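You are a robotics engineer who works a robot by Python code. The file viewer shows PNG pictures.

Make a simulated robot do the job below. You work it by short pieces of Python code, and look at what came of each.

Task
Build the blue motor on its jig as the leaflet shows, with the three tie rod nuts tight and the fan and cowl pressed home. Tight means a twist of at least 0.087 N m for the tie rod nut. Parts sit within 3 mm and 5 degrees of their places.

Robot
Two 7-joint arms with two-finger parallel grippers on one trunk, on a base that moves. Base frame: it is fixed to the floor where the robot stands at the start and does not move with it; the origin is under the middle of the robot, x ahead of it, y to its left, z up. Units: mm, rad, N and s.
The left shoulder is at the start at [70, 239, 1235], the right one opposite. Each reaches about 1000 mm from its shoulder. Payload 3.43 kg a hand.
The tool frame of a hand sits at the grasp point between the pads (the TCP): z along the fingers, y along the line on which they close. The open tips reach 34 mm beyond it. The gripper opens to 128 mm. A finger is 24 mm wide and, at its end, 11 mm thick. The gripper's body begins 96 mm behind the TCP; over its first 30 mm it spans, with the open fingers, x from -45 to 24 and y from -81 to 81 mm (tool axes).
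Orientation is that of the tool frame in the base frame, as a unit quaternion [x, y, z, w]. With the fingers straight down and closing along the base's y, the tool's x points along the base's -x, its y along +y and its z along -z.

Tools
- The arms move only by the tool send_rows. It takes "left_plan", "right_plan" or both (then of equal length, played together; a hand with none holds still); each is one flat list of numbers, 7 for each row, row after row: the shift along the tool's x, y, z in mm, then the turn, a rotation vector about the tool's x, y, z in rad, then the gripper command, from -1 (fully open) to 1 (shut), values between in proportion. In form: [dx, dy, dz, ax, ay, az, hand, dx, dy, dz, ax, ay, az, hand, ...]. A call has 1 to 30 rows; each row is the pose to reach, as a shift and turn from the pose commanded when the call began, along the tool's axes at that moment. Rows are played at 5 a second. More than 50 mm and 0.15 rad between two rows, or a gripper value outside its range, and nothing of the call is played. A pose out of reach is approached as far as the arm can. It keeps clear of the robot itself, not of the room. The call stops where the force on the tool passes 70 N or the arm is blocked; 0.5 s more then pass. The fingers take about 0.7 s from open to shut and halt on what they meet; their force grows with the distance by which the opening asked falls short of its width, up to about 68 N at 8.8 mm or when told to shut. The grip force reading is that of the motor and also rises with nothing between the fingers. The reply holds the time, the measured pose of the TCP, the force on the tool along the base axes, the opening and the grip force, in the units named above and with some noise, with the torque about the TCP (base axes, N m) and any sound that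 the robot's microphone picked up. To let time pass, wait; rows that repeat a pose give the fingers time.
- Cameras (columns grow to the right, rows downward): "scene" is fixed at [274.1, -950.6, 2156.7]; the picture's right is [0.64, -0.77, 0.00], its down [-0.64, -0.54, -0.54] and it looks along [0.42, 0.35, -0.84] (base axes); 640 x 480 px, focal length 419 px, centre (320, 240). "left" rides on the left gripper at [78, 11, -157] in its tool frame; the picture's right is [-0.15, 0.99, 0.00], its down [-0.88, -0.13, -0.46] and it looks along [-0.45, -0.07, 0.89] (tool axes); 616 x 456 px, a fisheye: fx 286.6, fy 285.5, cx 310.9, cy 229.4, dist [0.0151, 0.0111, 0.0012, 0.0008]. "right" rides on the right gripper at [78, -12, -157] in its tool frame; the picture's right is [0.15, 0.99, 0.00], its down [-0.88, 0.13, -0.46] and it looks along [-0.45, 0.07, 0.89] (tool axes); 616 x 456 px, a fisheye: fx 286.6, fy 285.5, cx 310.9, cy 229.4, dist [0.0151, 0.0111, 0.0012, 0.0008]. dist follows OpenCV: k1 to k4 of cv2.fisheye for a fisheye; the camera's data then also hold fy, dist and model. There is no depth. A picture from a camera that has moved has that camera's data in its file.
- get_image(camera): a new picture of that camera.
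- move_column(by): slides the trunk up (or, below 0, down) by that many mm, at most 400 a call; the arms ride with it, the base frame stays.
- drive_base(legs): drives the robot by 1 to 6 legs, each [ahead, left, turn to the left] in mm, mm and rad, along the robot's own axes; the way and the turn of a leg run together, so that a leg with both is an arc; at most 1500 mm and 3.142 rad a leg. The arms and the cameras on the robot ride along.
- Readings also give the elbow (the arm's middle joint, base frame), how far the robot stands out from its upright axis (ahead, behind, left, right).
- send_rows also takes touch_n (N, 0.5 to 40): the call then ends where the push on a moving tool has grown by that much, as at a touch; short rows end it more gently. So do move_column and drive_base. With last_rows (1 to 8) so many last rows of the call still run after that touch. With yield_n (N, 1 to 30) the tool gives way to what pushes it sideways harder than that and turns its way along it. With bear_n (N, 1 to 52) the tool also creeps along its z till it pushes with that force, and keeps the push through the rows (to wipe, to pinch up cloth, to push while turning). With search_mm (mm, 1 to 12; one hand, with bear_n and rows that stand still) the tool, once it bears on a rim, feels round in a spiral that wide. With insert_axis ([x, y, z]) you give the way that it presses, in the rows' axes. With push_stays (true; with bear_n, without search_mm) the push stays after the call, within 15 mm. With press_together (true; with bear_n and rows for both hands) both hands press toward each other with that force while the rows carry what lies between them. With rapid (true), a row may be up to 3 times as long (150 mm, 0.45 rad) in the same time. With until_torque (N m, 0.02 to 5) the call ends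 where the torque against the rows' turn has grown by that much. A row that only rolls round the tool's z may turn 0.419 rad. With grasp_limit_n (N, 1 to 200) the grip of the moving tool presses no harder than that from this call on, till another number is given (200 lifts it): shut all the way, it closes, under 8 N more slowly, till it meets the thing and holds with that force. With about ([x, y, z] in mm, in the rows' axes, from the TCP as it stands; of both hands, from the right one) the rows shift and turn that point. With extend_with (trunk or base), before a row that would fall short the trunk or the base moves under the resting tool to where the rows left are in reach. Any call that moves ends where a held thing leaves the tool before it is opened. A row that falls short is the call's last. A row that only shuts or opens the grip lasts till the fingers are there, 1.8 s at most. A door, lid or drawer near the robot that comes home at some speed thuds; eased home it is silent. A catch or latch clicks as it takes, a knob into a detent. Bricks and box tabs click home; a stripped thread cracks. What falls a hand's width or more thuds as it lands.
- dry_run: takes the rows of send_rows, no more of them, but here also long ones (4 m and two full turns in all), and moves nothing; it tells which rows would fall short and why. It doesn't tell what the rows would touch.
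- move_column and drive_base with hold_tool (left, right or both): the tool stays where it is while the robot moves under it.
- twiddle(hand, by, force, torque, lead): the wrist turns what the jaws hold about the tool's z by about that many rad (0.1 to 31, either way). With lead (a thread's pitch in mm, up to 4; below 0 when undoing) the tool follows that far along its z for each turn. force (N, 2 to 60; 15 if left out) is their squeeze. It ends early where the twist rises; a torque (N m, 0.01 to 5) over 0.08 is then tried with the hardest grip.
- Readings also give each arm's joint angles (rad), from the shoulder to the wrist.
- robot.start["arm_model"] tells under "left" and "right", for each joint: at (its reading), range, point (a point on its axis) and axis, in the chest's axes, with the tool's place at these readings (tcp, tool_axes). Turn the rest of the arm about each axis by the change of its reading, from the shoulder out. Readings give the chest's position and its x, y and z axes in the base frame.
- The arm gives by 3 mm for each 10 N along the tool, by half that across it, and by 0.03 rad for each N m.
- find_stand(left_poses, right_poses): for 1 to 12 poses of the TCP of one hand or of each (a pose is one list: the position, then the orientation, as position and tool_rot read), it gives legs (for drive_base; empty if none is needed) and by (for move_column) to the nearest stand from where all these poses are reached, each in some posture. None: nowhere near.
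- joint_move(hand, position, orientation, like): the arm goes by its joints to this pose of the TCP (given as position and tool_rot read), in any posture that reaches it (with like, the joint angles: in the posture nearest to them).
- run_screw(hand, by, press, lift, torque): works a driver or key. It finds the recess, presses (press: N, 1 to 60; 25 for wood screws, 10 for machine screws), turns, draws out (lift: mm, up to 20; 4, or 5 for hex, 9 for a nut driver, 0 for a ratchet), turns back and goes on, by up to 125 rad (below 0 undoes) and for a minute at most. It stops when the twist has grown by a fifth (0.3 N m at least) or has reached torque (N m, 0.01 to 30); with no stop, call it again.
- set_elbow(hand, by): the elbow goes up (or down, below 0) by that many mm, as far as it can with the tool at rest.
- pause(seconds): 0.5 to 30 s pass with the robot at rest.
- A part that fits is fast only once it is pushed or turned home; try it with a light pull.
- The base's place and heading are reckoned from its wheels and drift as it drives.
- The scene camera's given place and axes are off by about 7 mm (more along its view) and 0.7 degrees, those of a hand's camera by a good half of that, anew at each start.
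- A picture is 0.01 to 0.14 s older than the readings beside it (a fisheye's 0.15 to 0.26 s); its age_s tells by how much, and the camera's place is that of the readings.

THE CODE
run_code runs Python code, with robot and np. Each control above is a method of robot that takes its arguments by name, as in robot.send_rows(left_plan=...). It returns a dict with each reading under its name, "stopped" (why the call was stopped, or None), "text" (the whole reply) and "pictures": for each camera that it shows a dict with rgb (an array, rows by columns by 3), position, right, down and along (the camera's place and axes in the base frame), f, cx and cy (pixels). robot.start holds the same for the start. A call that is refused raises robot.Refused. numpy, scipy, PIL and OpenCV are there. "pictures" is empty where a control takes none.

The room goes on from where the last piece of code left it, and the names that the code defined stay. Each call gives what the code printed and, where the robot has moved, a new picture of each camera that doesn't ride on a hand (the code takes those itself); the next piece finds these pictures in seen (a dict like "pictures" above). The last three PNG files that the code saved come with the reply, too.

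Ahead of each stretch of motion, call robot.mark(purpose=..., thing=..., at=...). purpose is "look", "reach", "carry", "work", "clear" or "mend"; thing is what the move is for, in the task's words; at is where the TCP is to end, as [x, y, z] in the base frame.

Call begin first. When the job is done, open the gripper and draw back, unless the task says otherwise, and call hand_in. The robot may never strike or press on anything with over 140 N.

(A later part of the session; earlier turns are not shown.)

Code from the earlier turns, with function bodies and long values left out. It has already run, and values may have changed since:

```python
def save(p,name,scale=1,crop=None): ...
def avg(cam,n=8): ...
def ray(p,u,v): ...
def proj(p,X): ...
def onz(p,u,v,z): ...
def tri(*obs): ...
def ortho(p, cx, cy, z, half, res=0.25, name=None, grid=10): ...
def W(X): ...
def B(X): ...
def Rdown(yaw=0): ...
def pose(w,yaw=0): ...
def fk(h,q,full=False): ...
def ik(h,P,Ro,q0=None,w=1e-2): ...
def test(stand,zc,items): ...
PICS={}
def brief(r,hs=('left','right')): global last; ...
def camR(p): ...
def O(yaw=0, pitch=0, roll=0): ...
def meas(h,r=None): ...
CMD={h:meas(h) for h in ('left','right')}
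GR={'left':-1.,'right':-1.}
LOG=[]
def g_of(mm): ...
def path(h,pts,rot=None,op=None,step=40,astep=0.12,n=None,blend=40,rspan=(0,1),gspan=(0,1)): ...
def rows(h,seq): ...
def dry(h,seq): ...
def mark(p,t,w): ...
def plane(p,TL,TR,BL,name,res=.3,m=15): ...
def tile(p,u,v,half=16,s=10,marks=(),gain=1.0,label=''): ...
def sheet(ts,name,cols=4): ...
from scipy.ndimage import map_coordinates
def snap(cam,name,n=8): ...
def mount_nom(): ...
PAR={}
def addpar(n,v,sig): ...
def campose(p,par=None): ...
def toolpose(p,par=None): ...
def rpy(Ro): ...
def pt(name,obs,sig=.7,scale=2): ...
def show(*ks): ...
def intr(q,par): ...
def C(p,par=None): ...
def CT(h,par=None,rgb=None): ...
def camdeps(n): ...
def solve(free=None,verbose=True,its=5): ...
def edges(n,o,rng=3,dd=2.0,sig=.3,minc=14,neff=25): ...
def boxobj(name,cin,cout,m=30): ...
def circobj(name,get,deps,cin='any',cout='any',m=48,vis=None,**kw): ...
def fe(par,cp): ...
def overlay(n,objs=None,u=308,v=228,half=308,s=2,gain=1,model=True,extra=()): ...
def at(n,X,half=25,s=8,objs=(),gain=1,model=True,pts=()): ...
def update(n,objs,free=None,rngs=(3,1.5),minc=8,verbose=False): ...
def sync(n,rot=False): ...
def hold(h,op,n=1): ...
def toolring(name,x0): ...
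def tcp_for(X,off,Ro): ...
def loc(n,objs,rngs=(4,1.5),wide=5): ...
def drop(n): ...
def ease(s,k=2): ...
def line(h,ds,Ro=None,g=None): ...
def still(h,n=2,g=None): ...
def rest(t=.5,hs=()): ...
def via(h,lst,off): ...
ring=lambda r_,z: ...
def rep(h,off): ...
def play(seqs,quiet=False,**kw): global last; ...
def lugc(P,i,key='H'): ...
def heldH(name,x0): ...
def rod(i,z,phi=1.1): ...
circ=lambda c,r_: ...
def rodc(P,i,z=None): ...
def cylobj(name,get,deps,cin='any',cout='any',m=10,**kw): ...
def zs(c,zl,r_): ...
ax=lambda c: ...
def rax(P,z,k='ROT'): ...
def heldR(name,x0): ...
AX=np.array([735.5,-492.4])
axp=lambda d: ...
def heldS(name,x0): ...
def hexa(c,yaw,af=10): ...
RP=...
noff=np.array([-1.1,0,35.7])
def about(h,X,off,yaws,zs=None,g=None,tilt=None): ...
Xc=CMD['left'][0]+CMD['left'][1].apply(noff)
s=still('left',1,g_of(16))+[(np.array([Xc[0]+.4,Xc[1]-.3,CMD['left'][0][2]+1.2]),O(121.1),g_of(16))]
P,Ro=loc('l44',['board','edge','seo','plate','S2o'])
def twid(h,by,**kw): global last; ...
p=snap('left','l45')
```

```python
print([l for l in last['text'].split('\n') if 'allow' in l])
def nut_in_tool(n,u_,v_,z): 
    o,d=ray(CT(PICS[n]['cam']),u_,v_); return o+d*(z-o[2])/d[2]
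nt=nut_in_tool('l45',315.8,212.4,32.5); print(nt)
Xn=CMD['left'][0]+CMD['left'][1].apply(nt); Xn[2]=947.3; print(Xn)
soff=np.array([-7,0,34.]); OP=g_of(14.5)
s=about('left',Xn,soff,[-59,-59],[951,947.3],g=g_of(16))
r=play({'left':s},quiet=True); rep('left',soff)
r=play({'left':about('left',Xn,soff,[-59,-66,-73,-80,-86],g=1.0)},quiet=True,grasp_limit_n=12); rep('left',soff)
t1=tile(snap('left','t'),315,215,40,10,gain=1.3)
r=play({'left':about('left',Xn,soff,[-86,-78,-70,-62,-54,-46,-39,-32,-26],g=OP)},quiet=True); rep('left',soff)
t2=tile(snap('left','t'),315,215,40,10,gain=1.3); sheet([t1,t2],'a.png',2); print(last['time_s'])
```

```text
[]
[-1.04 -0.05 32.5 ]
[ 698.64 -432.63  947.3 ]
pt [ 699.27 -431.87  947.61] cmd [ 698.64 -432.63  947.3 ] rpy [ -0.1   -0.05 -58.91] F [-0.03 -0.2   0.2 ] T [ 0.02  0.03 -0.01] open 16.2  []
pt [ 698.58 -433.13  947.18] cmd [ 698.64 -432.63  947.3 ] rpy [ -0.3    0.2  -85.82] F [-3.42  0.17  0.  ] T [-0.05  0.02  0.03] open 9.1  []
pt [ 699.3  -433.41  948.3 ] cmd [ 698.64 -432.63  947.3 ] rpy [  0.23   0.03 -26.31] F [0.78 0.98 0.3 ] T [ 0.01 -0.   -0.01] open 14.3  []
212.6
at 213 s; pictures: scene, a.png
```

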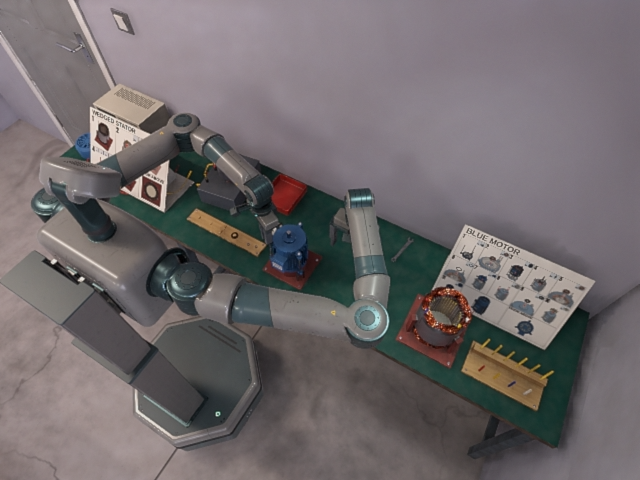

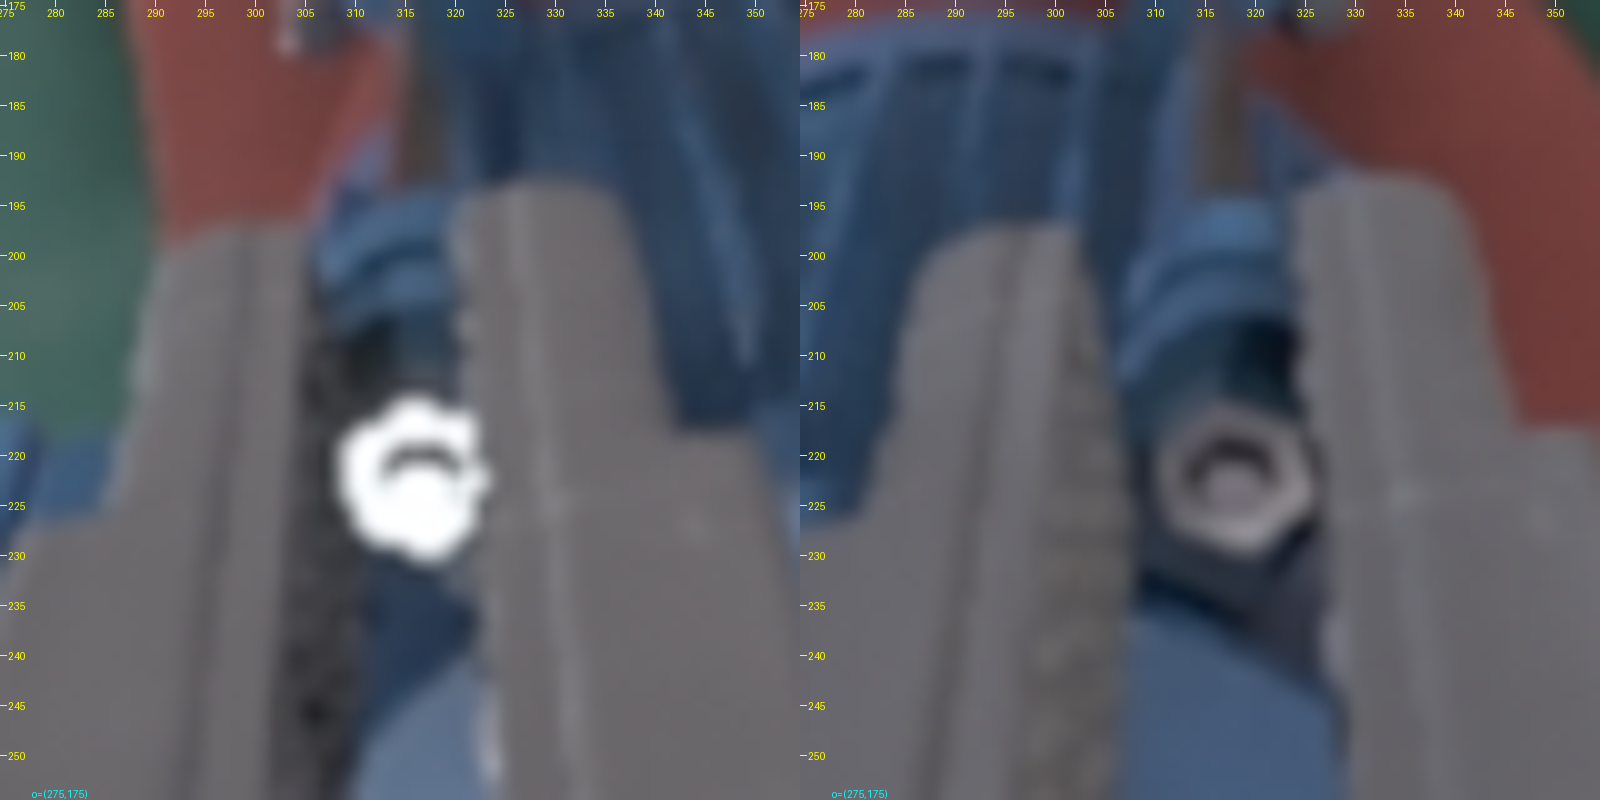

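```python
rest(.5); p=snap('left','t')
def hexfit(n,x0,z,plot=True):
    c=CT(PICS[n]['cam']); g=PICS[n]['rgb'].astype(float); best=None
    def score(q):
        a=np.radians(q[2]+30+np.arange(6)*60); nn=np.stack([np.cos(a),np.sin(a),0*a],1); tt=np.stack([-np.sin(a),np.cos(a),0*a],1)
        v=[]
        for rr in(4.3,5.9):
            X=np.array([q[0],q[1],z])+(rr*nn[:,None,:]+np.linspace(-2.2,2.2,7)[None,:,None]*tt[:,None,:]).reshape(-1,3); uv=proj(c,X)
            v.append(np.stack([map_coordinates(g[...,k],[uv[:,1],uv[:,0]],order=1) for k in range(3)],1))
        return np.mean(np.sqrt(np.linalg.norm(v[0]-v[1],axis=1)+1))
    from scipy.optimize import minimize
    cand=sorted([(-score([x0[0]+dx,x0[1]+dy,a]),x0[0]+dx,x0[1]+dy,a) for dx in np.arange(-2,2.1,.5) for dy in np.arange(-2,2.1,.5) for a in(-25,-15,-5,5,15,25)])[0]
    q=minimize(lambda q:-score(q*[1,1,10]),np.array(cand[1:])/[1,1,10],method='Nelder-Mead',options=dict(initial_simplex=np.array(cand[1:])/[1,1,10]+np.vstack([np.zeros(3),.3*np.eye(3)]))).x*[1,1,10]
    return q,tile(PICS[n],313,215,25,16,[proj(c,hexa([q[0],q[1],z],q[2]))],1.3)
q,t=hexfit('t',[-6.5,0],28); print(q,CMD['left'][0]+CMD['left'][1].apply([q[0],q[1],34]),Xn); t.save('a.png')
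print(nut_in_tool('t',316.3,222,27.5))
```

```text
t 213.1 stopped: None
[-6.77  0.64 -1.9 ] [ 698.71 -431.95  947.3 ] [ 698.64 -432.63  947.3 ]
[-6.17 -0.49 27.5 ]
at 213 s; pictures: scene, a.png
```

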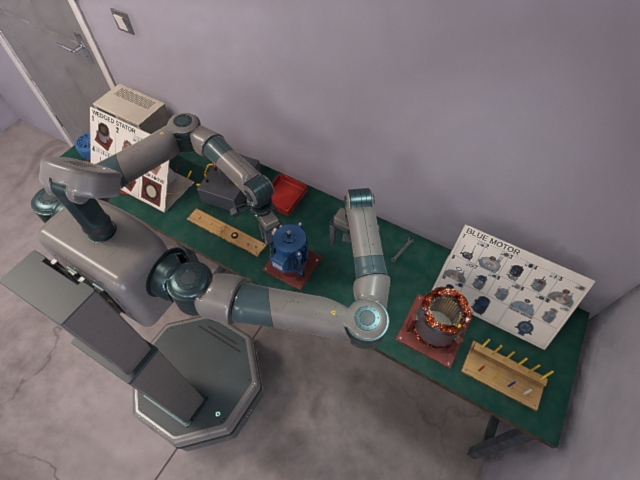

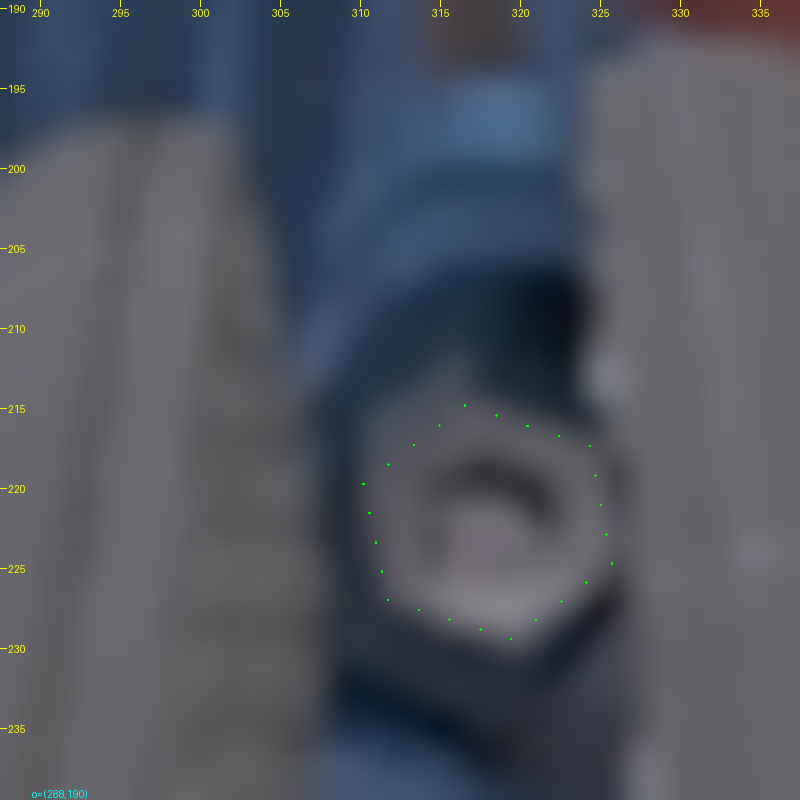

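```python
Xn=Xn+[-.2,.8,0]; OP=g_of(15.5); FR=np.array([.3,.68,.95,1.0])
def strokes(h,X,off,y0,n):
    s=[]
    for i in range(n):
        s+=about(h,X,off,[y0]+list(y0-60*FR),g=1.0)+about(h,X,off,[y0-60]+list(y0-60+60*FR),g=OP)
    return s
t0=last['time_s']
CMD['left']=CMD['left']
s=about('left',Xn,soff,[-26],g=OP)+strokes('left',Xn,soff,-26,2)
r=play({'left':s},quiet=True,rapid=True); rep('left',soff); print(last['time_s']-t0); rest(.5)
snap('left','t'); q,t=hexfit('t',[-6.8,0],28.3); print(q,CMD['left'][0]+CMD['left'][1].apply([q[0],q[1]+.4,34]),Xn)
snap('right','r30',12); sheet([t,at('r30',RP,25,16,gain=1.3)],'a.png',2)
```

```text
pt [ 698.75 -432.34  946.17] cmd [ 698.44 -431.83  947.3 ] rpy [  0.19   0.26 -25.95] F [-0.34  0.36  0.6 ] T [-0.01 -0.01  0.02] open 15.7  []
5.400000000000006
t 219.0 stopped: None
[-7.52  0.19 -6.84] [ 699.16 -431.53  947.3 ] [ 698.44 -431.83  947.3 ]
at 219 s; pictures: scene, a.png
```

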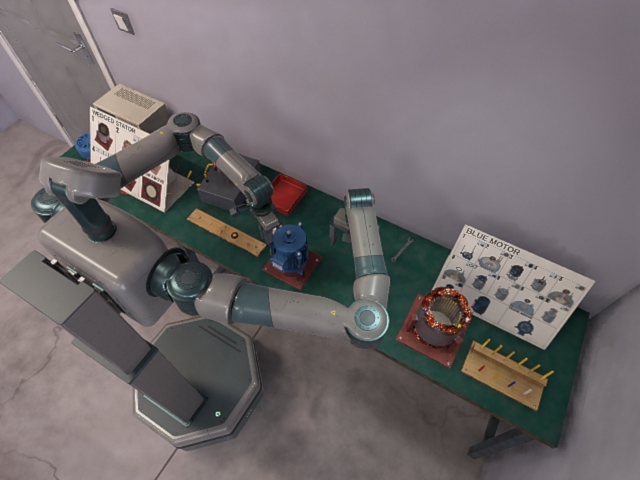

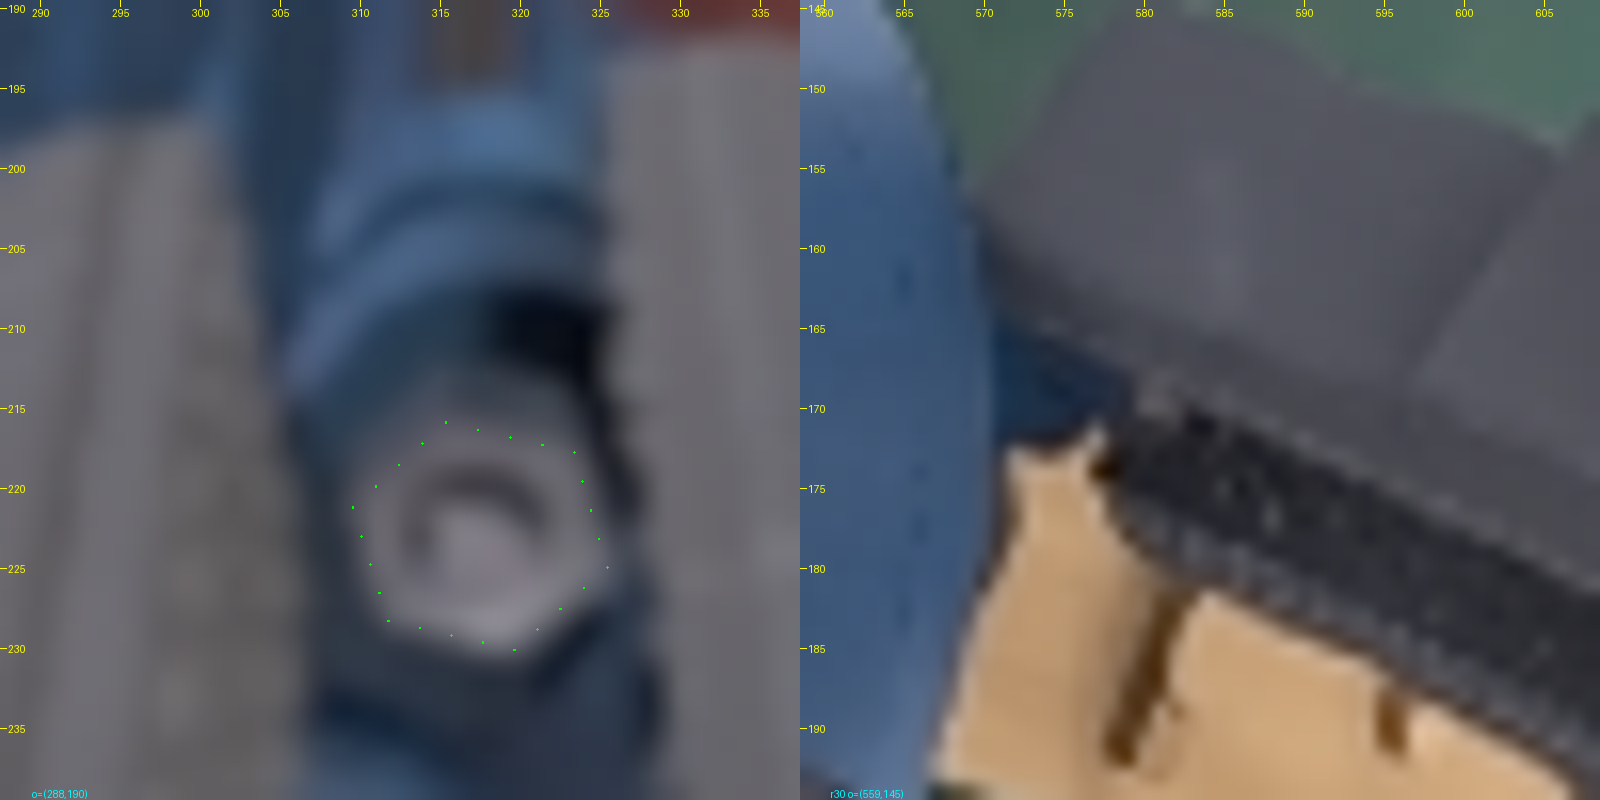

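```python
Xn=Xn+[.2,.1,0]
def fwd(h,X,off,y0): return about(h,X,off,[y0]+list(y0-60*FR),g=1.0)
def back(h,X,off,y0): return about(h,X,off,[y0-60]+list(y0-60+60*FR),g=OP)
def twist(h,off):
    P,Ro=meas(h); F=W(last.get(h+'_mean force',last[h+'_wrist_force'])); T=W(last[h+'_ft_torque']); return (T-np.cross(Ro.apply(off)/1000,F))[2]
def rn(h,off,cnt):
    P,Ro=meas(h); print(cnt,'t',last['time_s'],'pt',P+Ro.apply(off),'yaw %.1f'%rpy(Ro)[2],'F',W(last[h+'_wrist_force']),'twist %.3f'%twist(h,off),'open',last[h+'_opening'],'grip',last[h+'_grip_force'],last['stopped'] or '')
cnt=0
for k in range(4):
    s=fwd('left',Xn,soff,-26) if k==0 else back('left',Xn,soff,-26)+fwd('left',Xn,soff,-26)
    s+=(back('left',Xn,soff,-26)+fwd('left',Xn,soff,-26))*2
    r=play({'left':s},quiet=True,rapid=True); cnt+=3; rn('left',soff,cnt)
    if r['stopped'] or twist('left',soff)>.07 or r['left_opening']>9.8: break
snap('left','t'); snap('right','r31',12); sheet([tile(PICS['t'],313,215,25,16,gain=1.3),at('r31',RP,25,16,gain=1.3)],'a.png',2)
```

```text
3 t 226.2 pt [ 698.94 -432.57  946.82] yaw -86.2 F [-3.69 -1.4  -1.7 ] twist 0.037 open 9.5 grip 15.3 
6 t 234.6 pt [ 698.82 -432.66  946.4 ] yaw -86.2 F [-3.33 -3.49  0.3 ] twist 0.025 open 9.6 grip 9.1 
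9 t 243.0 pt [ 698.67 -432.35  946.88] yaw -86.1 F [-2.93 -1.13  0.4 ] twist 0.000 open 9.6 grip 8.5 
12 t 251.6 pt [ 698.62 -433.    947.2 ] yaw -86.2 F [-2.09 -2.18  0.3 ] twist -0.025 open 9.5 grip 14.8
at 252 s; pictures: scene, a.png
```

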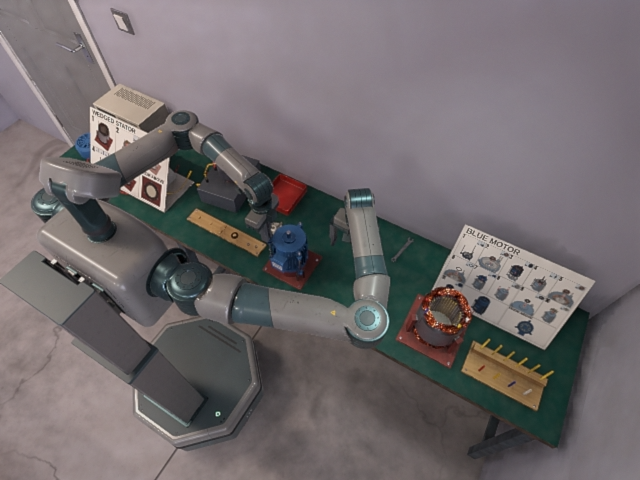

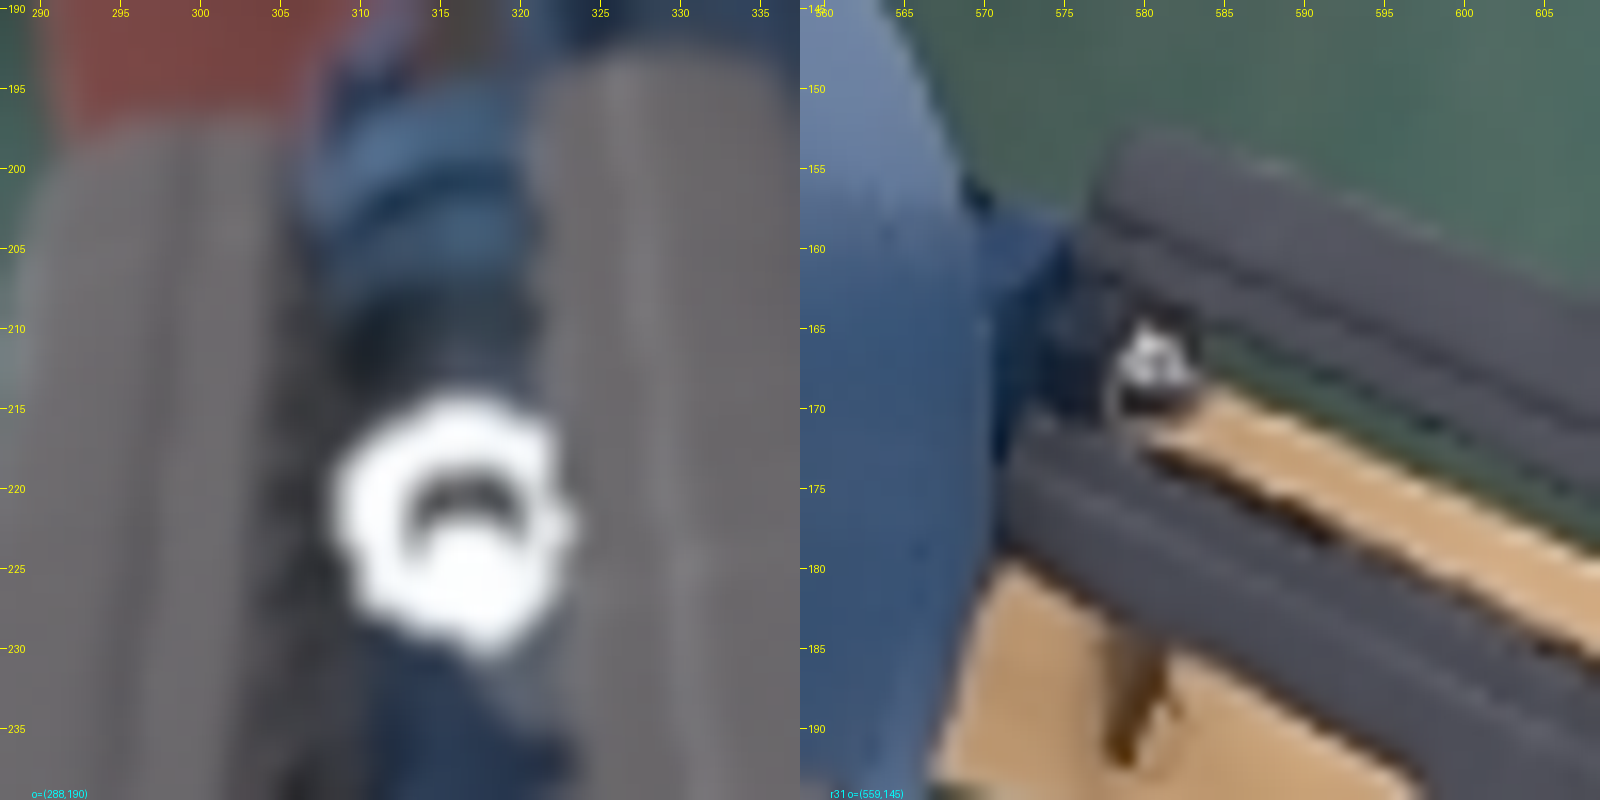

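```python
Xn=Xn+[-.3,-.3,0]
for k in range(12):
    s=back('left',Xn,soff,-26)+fwd('left',Xn,soff,-26)
    if k==0: s[0]=(CMD['left'][0],CMD['left'][1],OP)
    r=play({'left':s},quiet=True,rapid=True); cnt+=1; rn('left',soff,cnt)
    if r['stopped'] or twist('left',soff)>.07 or r['left_opening']>9.85: break
snap('left','t'); snap('right','r32',12); sheet([tile(PICS['t'],313,215,25,16,gain=1.3),at('r32',RP,25,16,gain=1.3)],'a.png',2)
```

```text
13 t 254.8 pt [ 698.61 -432.92  947.12] yaw -86.0 F [-1.74  1.11  0.3 ] twist 0.002 open 9.4 grip 16.2 
14 t 258.0 pt [ 698.37 -432.84  947.07] yaw -85.8 F [-1.05  0.38  0.1 ] twist 0.017 open 9.1 grip 37.3 
15 t 261.3 pt [ 698.39 -433.25  946.79] yaw -86.0 F [-0.95  0.97  1.  ] twist 0.006 open 9.8 grip 11.9 
16 t 264.5 pt [ 698.16 -433.04  945.82] yaw -86.1 F [-3.59 -2.64  0.9 ] twist -0.013 open 9.2 grip 37.6 
17 t 267.7 pt [ 698.27 -433.15  945.62] yaw -86.0 F [-1.51 -3.5   2.3 ] twist -0.008 open 9.7 grip 9.6 
18 t 271.4 pt [ 698.15 -432.39  945.49] yaw -85.8 F [-3.44 -1.14  0.  ] twist 0.014 open 9.0 grip 36.9 
19 t 274.6 pt [ 698.09 -433.54  946.14] yaw -86.1 F [-1.98 -1.49  0.2 ] twist 0.005 open 9.6 grip 14.1 
20 t 277.4 pt [ 698.1  -433.44  946.54] yaw -86.2 F [-3.95 -1.16  0.1 ] twist 0.019 open 9.7 grip 12.2 
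21 t 280.6 pt [ 697.75 -432.23  946.89] yaw -86.0 F [-2.27 -0.83 -0.5 ] twist 0.036 open 9.2 grip 37.6 
22 t 283.9 pt [ 697.84 -432.23  946.79] yaw -86.1 F [-3.41 -1.55  0.  ] twist 0.014 open 9.6 grip 10.6 
23 t 287.1 pt [ 697.09 -431.06  945.48] yaw -85.9 F [-2.28  0.89  0.2 ] twist 0.045 open 9.1 grip 36.7 
24 t 290.4 pt [ 697.89 -432.75  946.49] yaw -85.8 F [-0.41 -0.64  0.9 ] twist 0.003 open 9.6 grip 10.3
at 290 s; pictures: scene, a.png
```

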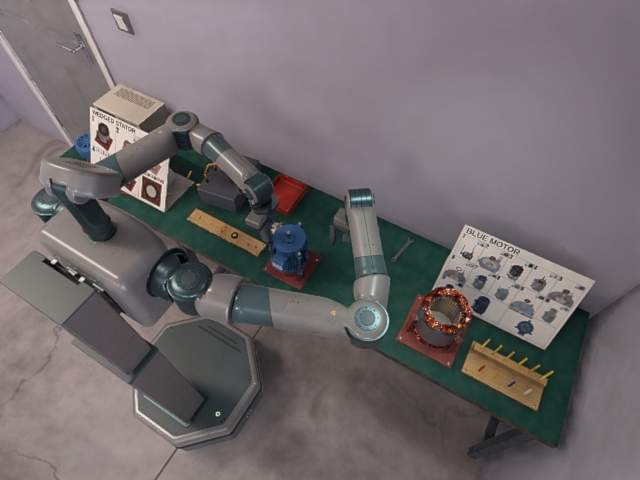

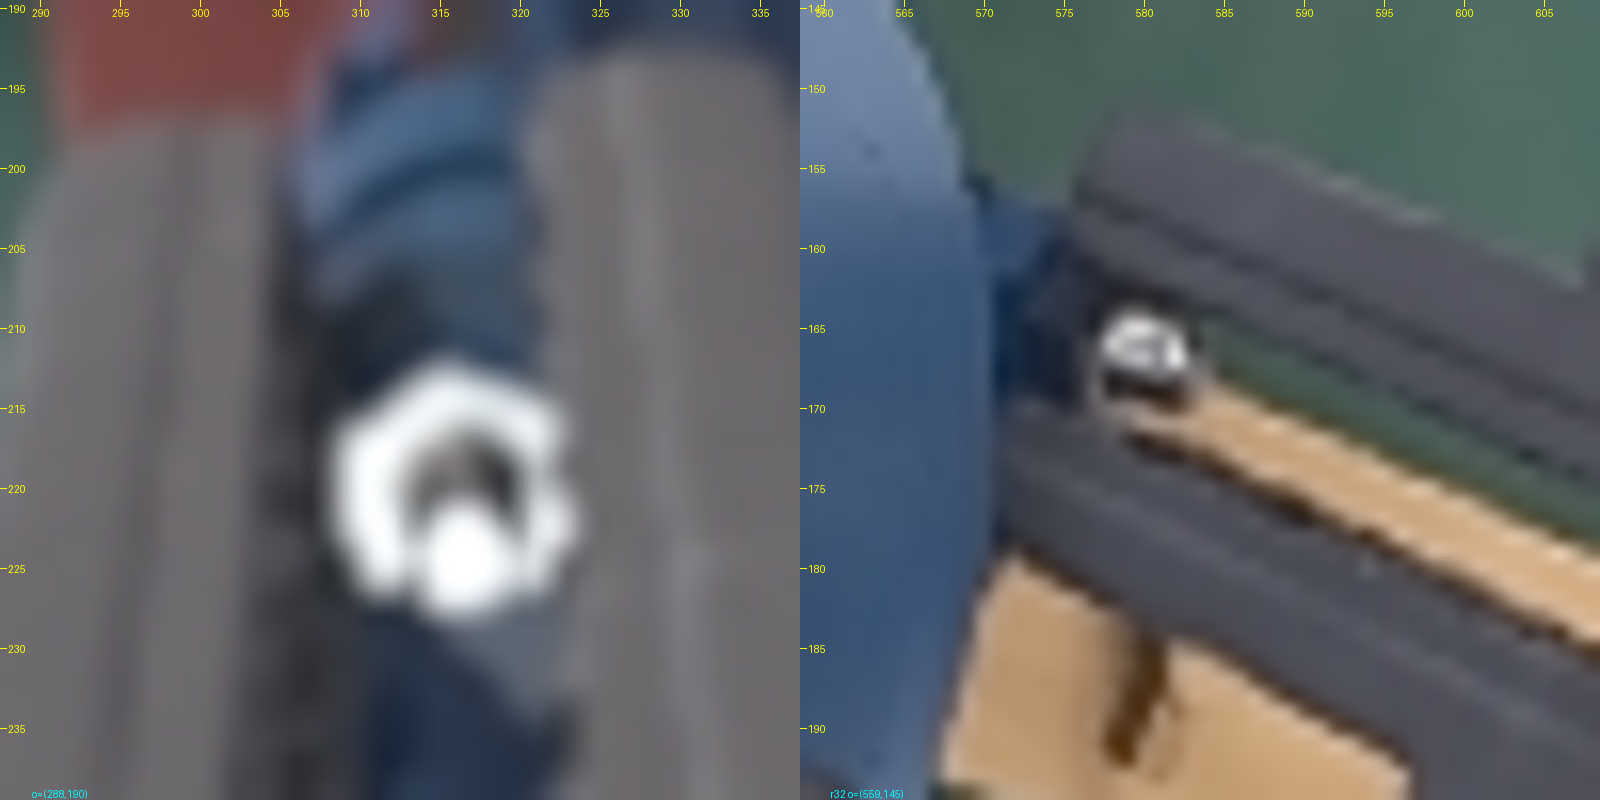

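```python
def careful(h,X,off,y0,nmax,tq=.14):
    global cnt
    for k in range(nmax):
        y=rpy(CMD[h][1])[2]; y=y0+((y-y0+180)%360-180)
        s=[(CMD[h][0],CMD[h][1],OP)]+about(h,X,off,list(y+(y0-y)*FR),g=OP)+about(h,X,off,[y0],g=1.0)
        play({h:s},quiet=True,rapid=True)
        r=play({h:about(h,X,off,list(y0-7.5*np.arange(1,9)),g=1.0)},quiet=True,until_torque=tq); cnt+=1; rn(h,off,cnt)
        if r['stopped'] or twist(h,off)>.07: return True
    return False
print(careful('left',Xn,soff,-26,8))
snap('left','t'); snap('right','r33',12); sheet([tile(PICS['t'],313,215,25,16,gain=1.3),at('r33',RP,25,16,gain=1.3)],'a.png',2)
```

```text
25 t 294.7 pt [ 696.19 -432.91  948.  ] yaw -85.8 F [-2.59 -1.49 -0.7 ] twist 0.049 open 9.2 grip 38.3 
26 t 298.6 pt [ 697.96 -432.18  947.52] yaw -85.7 F [-2.5 -1.   0.2] twist 0.018 open 9.6 grip 10.4 
27 t 302.8 pt [ 696.73 -432.12  947.59] yaw -85.9 F [-2.09 -0.36 -0.2 ] twist 0.065 open 9.2 grip 37.5 
28 t 307.7 pt [ 697.97 -432.87  947.79] yaw -85.8 F [-2.29 -1.54 -0.1 ] twist 0.006 open 10.7 grip 14.3 
29 t 311.9 pt [ 697.54 -433.21  948.  ] yaw -85.7 F [-3.94 -2.27  0.1 ] twist 0.068 open 9.0 grip 26.4 
30 t 316.9 pt [ 698.59 -431.56  947.39] yaw -85.9 F [-1.32 -1.2   0.1 ] twist -0.000 open 10.4 grip 10.9 
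31 t 322.5 pt [ 697.63 -432.6   947.91] yaw -85.7 F [-2.34 -1.23  3.4 ] twist 0.047 open 10.4 grip 14.8 
32 t 326.9 pt [ 696.79 -432.47  947.29] yaw -86.1 F [-1.86 -0.8   0.  ] twist 0.023 open 9.1 grip 36.4 
False
at 327 s; pictures: scene, a.png
```

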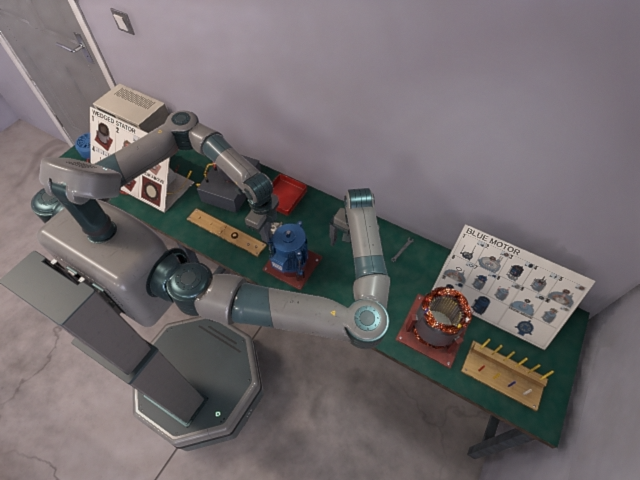

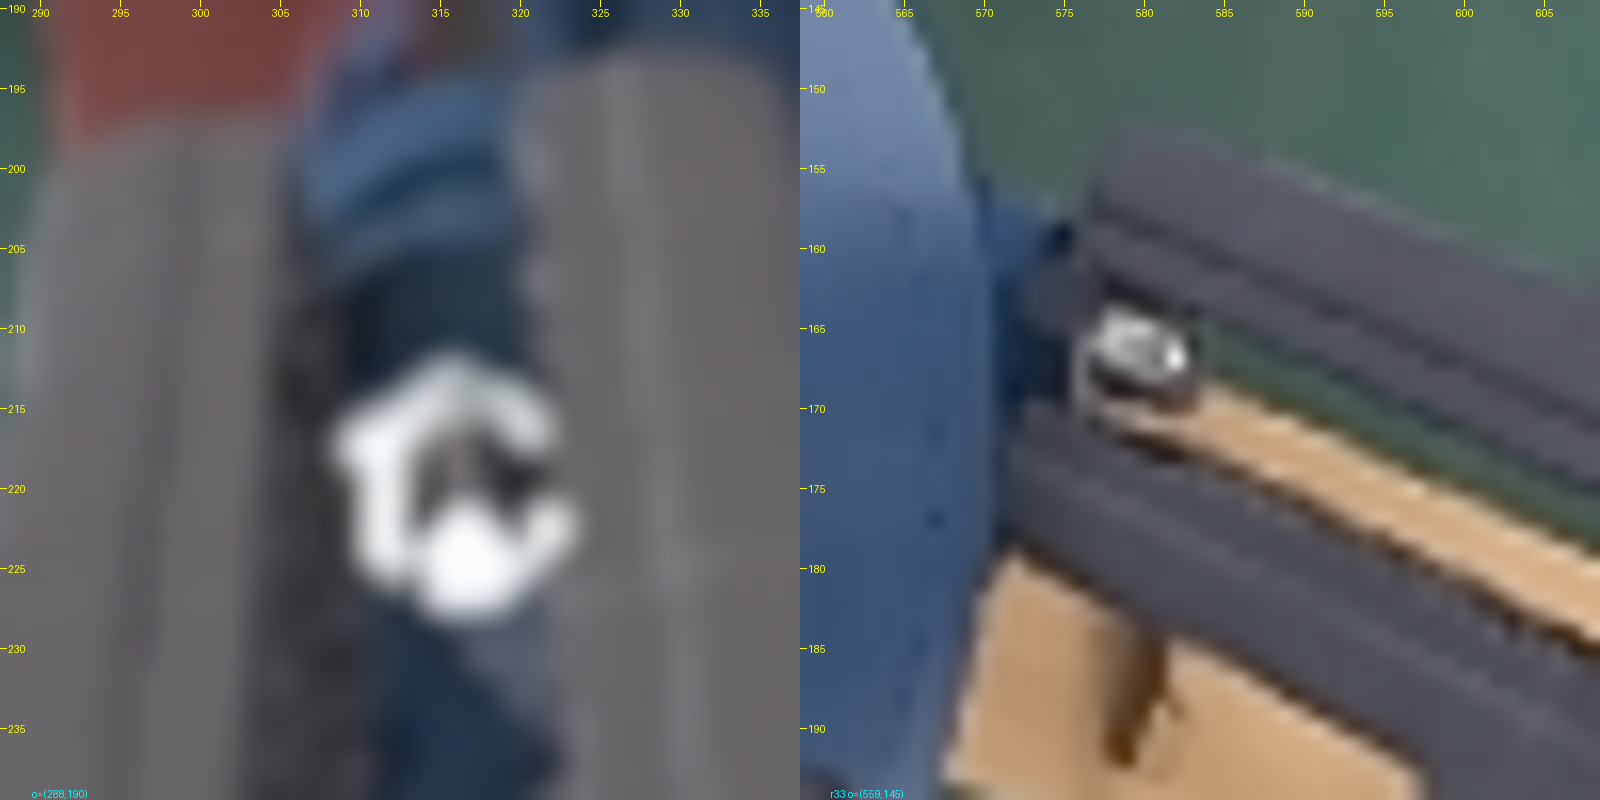

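```python
s=[(CMD['left'][0],CMD['left'][1],OP)]+about('left',Xn,soff,list(-86+60*FR),g=OP)+about('left',Xn,soff,[-26],g=g_of(12.3))
r=play({'left':s},quiet=True,rapid=True); rep('left',soff)
r=play({'left':line('left',[[0,0,-z] for z in(1.5,3,4.5,5.5,5.5,5.5)])},quiet=True); rep('left',soff)
snap('left','t'); tile(PICS['t'],313,215,25,16,gain=1.4).save('a.png')
```

```text
pt [ 698.57 -432.88  946.96] cmd [ 698.34 -432.03  947.3 ] rpy [ -0.16   0.32 -25.72] F [-0.95  0.97  0.8 ] T [ 0.04  0.01 -0.02] open 11.1  []
pt [ 698.93 -433.62  944.91] cmd [ 698.34 -432.03  941.8 ] rpy [ -0.34  -0.05 -25.72] F [1.99 1.17 9.57] T [-0.1  -0.11  0.  ] open 11.2  []
at 330 s; pictures: scene, a.png
```

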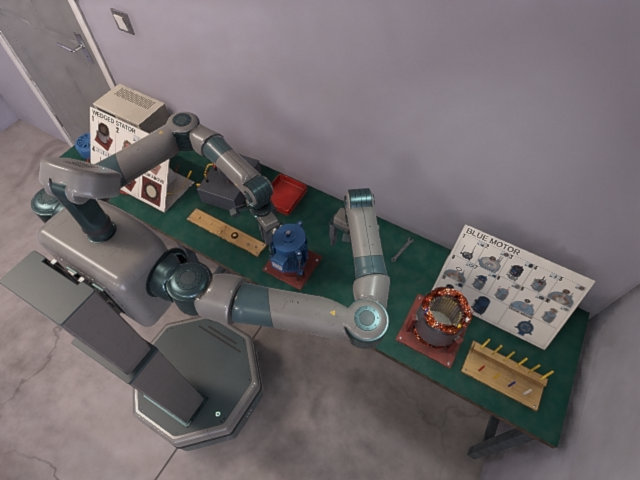

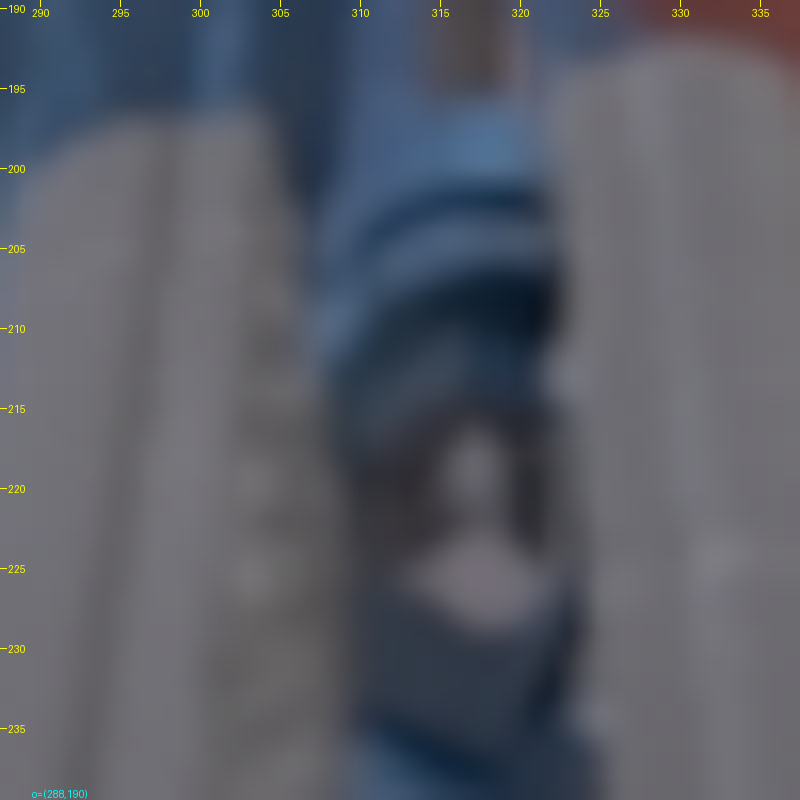

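```python
Xn[2]=946.1; Xn[:2]+=[-.2,0]
def careful(h,X,off,y0,nmax,tq=.14,gl=30):
    global cnt
    for k in range(nmax):
        y=rpy(CMD[h][1])[2]; y=y0+((y-y0+180)%360-180)
        if abs(y-y0)>3: s=[(CMD[h][0],CMD[h][1],OP)]+about(h,X,off,list(y+(y0-y)*FR),g=OP)
        else: s=about(h,X,off,[y0,y0],g=OP)
        s+=about(h,X,off,[y0],g=1.0)
        play({h:s},quiet=True,rapid=True,grasp_limit_n=gl); o0=last[h+'_opening']
        r=play({h:about(h,X,off,list(y0-7.5*np.arange(1,9)),g=1.0)},quiet=True,until_torque=tq); cnt+=1; print(o0,end=' | '); rn(h,off,cnt)
        if r['stopped'] or twist(h,off)>.09: return True
    return False
print(careful('left',Xn,soff,-26,6))
snap('left','t'); snap('right','r34',12); sheet([tile(PICS['t'],313,215,25,16,gain=1.3),at('r34',RP,25,16,gain=1.3)],'a.png',2)
```

```text
9.3 | 33 t 334.4 pt [ 698.41 -432.74  945.01] yaw -85.8 F [ 1.2  -4.26 -0.1 ] twist 0.103 open 9.2 grip 42.6 
True
at 334 s; pictures: scene, a.png
```

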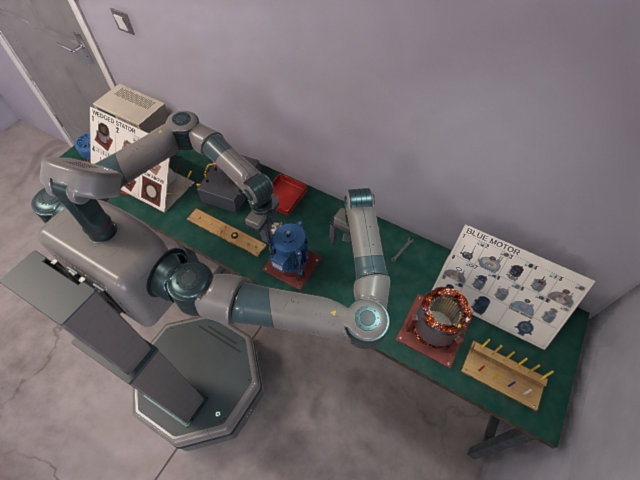

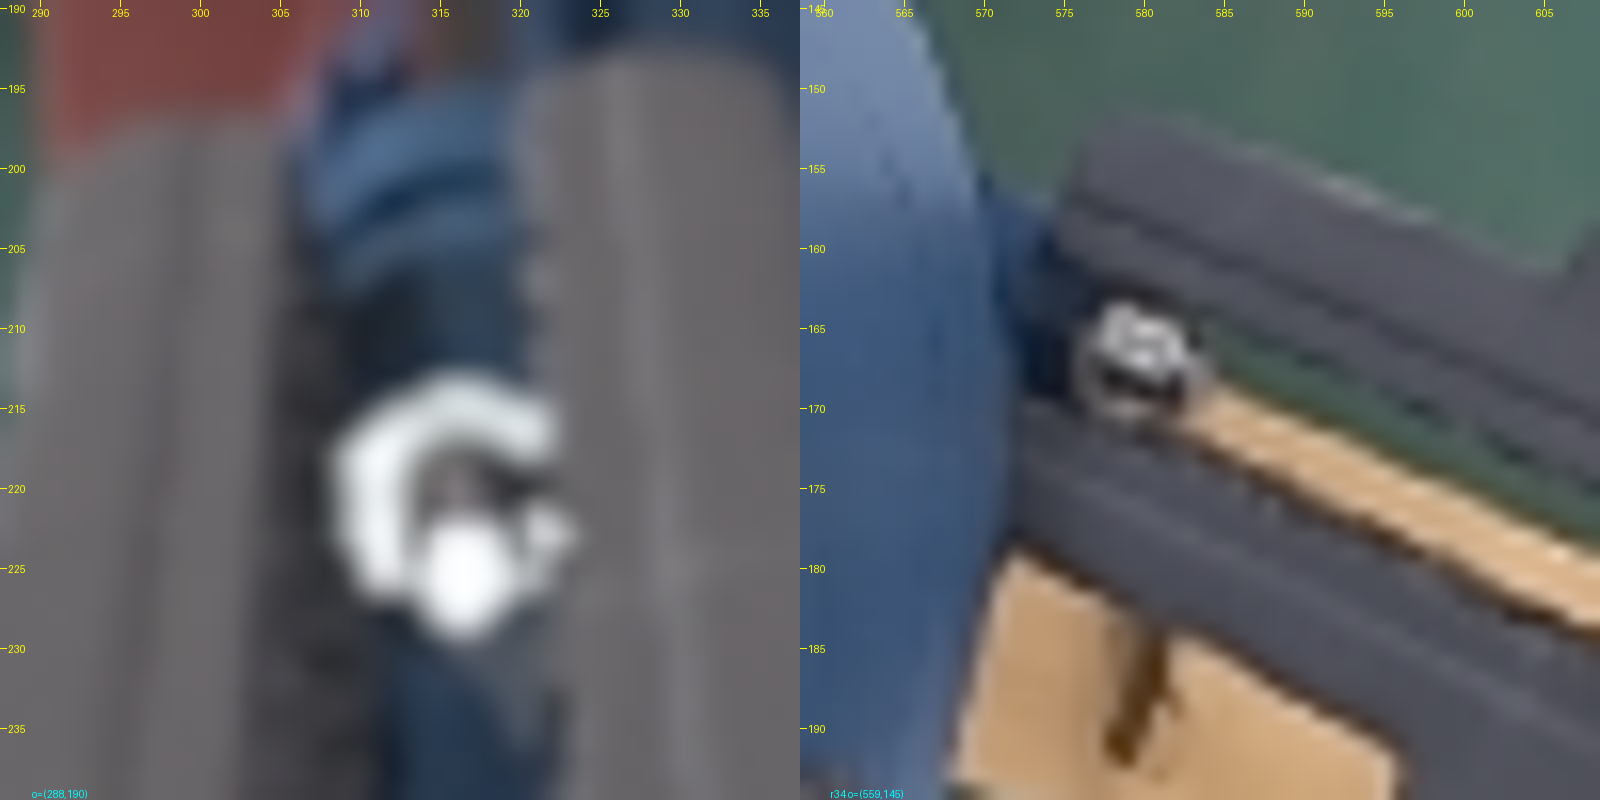

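```python
def regrip(h,X,off,y0,gl=45):
    y=rpy(CMD[h][1])[2]; y=y0+((y-y0+180)%360-180)
    s=[(CMD[h][0],CMD[h][1],OP)]+about(h,X,off,list(y+(y0-y)*FR),g=OP)+about(h,X,off,[y0],g=1.0)
    play({h:s},quiet=True,rapid=True,grasp_limit_n=gl); rn(h,off,'grip')
def creep(h,X,off,y0,goal=.15,step=6,nmax=10):
    for k in range(1,nmax+1):
        r=play({h:about(h,X,off,[y0-step*(k-.5),y0-step*k],g=1.0)},quiet=True); rn(h,off,k)
        if twist(h,off)>goal or r['stopped']: return y0-step*k
regrip('left',Xn,soff,-26); yl=creep('left',Xn,soff,-26); print(yl)
```

```text
grip t 336.7 pt [ 696.74 -430.16  945.98] yaw -26.1 F [-2.46  1.03 -1.1 ] twist 0.031 open 9.2 grip 45.0 
1 t 337.6 pt [ 697.12 -430.61  945.99] yaw -31.6 F [-1.97  1.55  0.4 ] twist 0.088 open 9.2 grip 44.8 
2 t 338.5 pt [ 697.08 -430.67  945.96] yaw -37.8 F [-0.18 -0.48  0.2 ] twist 0.103 open 9.2 grip 44.7 
3 t 339.4 pt [ 697.93 -431.    945.71] yaw -43.5 F [ 0.54 -1.61  0.1 ] twist 0.085 open 9.2 grip 45.4 
4 t 340.3 pt [ 697.82 -431.    945.69] yaw -49.8 F [ 1.47 -2.08  0.6 ] twist 0.091 open 9.2 grip 44.8 
5 t 341.2 pt [ 698.41 -431.45  945.97] yaw -55.8 F [ 0.09  1.1  -0.7 ] twist 0.065 open 9.2 grip 45.3 
6 t 342.1 pt [ 698.44 -431.44  945.99] yaw -61.6 F [ 0.59  3.45 -0.5 ] twist 0.095 open 9.2 grip 44.6 
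7 t 343.0 pt [ 698.61 -431.41  945.97] yaw -67.8 F [-0.57  1.42 -0.4 ] twist 0.080 open 9.2 grip 44.9 
8 t 344.0 pt [ 697.02 -432.03  946.28] yaw -73.6 F [ 1.06  1.44 -0.6 ] twist 0.060 open 9.2 grip 45.2 
9 t 344.9 pt [ 697.61 -432.03  945.86] yaw -79.9 F [ 0.58  2.84 -0.1 ] twist 0.063 open 9.2 grip 45.1 
10 t 345.7 pt [ 696.76 -430.76  946.06] yaw -85.5 F [ 1.52  2.38 -0.1 ] twist 0.038 open 9.2 grip 44.7 
None
at 346 s; pictures: scene
```

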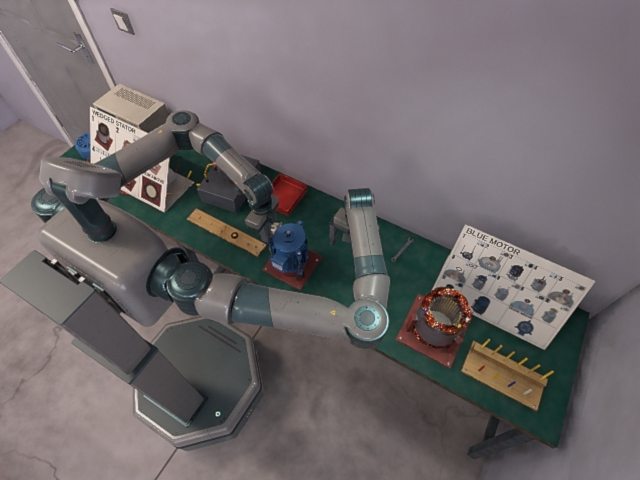

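```python
snap('right','r35',16)
for n in('r33','r34','r35'): loc(n,['edge','plate'])
sheet([at(n,[*AX,945],80,5,gain=1.3,pts=[circ([*PAR['S2'][:2],PAR['S3'][0]],57.3)]) for n in('r26','r35')],'a.png',2)
sheet([at(n,[*RP[:2],948],16,12,gain=1.5) for n in('r26','r28','r31','r32','r33','r34','r35')],'b.png',4)
print([ (r['time_s'],l) for r in LOG for l in r['text'].split('\n') if any(w in l for w in('sound','crack','click','heard','thud'))])
print(last.keys())
```

```text
r33 {'edge': 154, 'plate': 24}
r33 by picture [ 768.61 -719.37 1035.84] [ 0.04 -0.3   0.31] age 0.246
r34 {'edge': 156, 'plate': 21}
r34 by picture [ 768.87 -719.59 1035.35] [ 0.05 -0.28  0.3 ] age 0.229
r35 {'edge': 153, 'plate': 17}
r35 by picture [ 769.01 -719.03 1035.74] [ 0.03 -0.29  0.31] age 0.236
[]
dict_keys(['stopped', 'text', 'time_s', 'left_position', 'left_tool_rot', 'left_wrist_force', 'left_ft_torque', 'left_opening', 'left_grip_force', 'left_joint angles', 'left_elbow', 'right_position', 'right_tool_rot', 'right_wrist_force', 'right_ft_torque', 'right_opening', 'right_grip_force', 'right_joint angles', 'right_elbow', "left joints allow a turn about the tool's z of", 'trunk travel left (down, up)', 'robot x, y, heading', 'stands out', 'chest position', 'chest axes', 'pictures'])
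at 346 s; pictures: a.png, b.png
```

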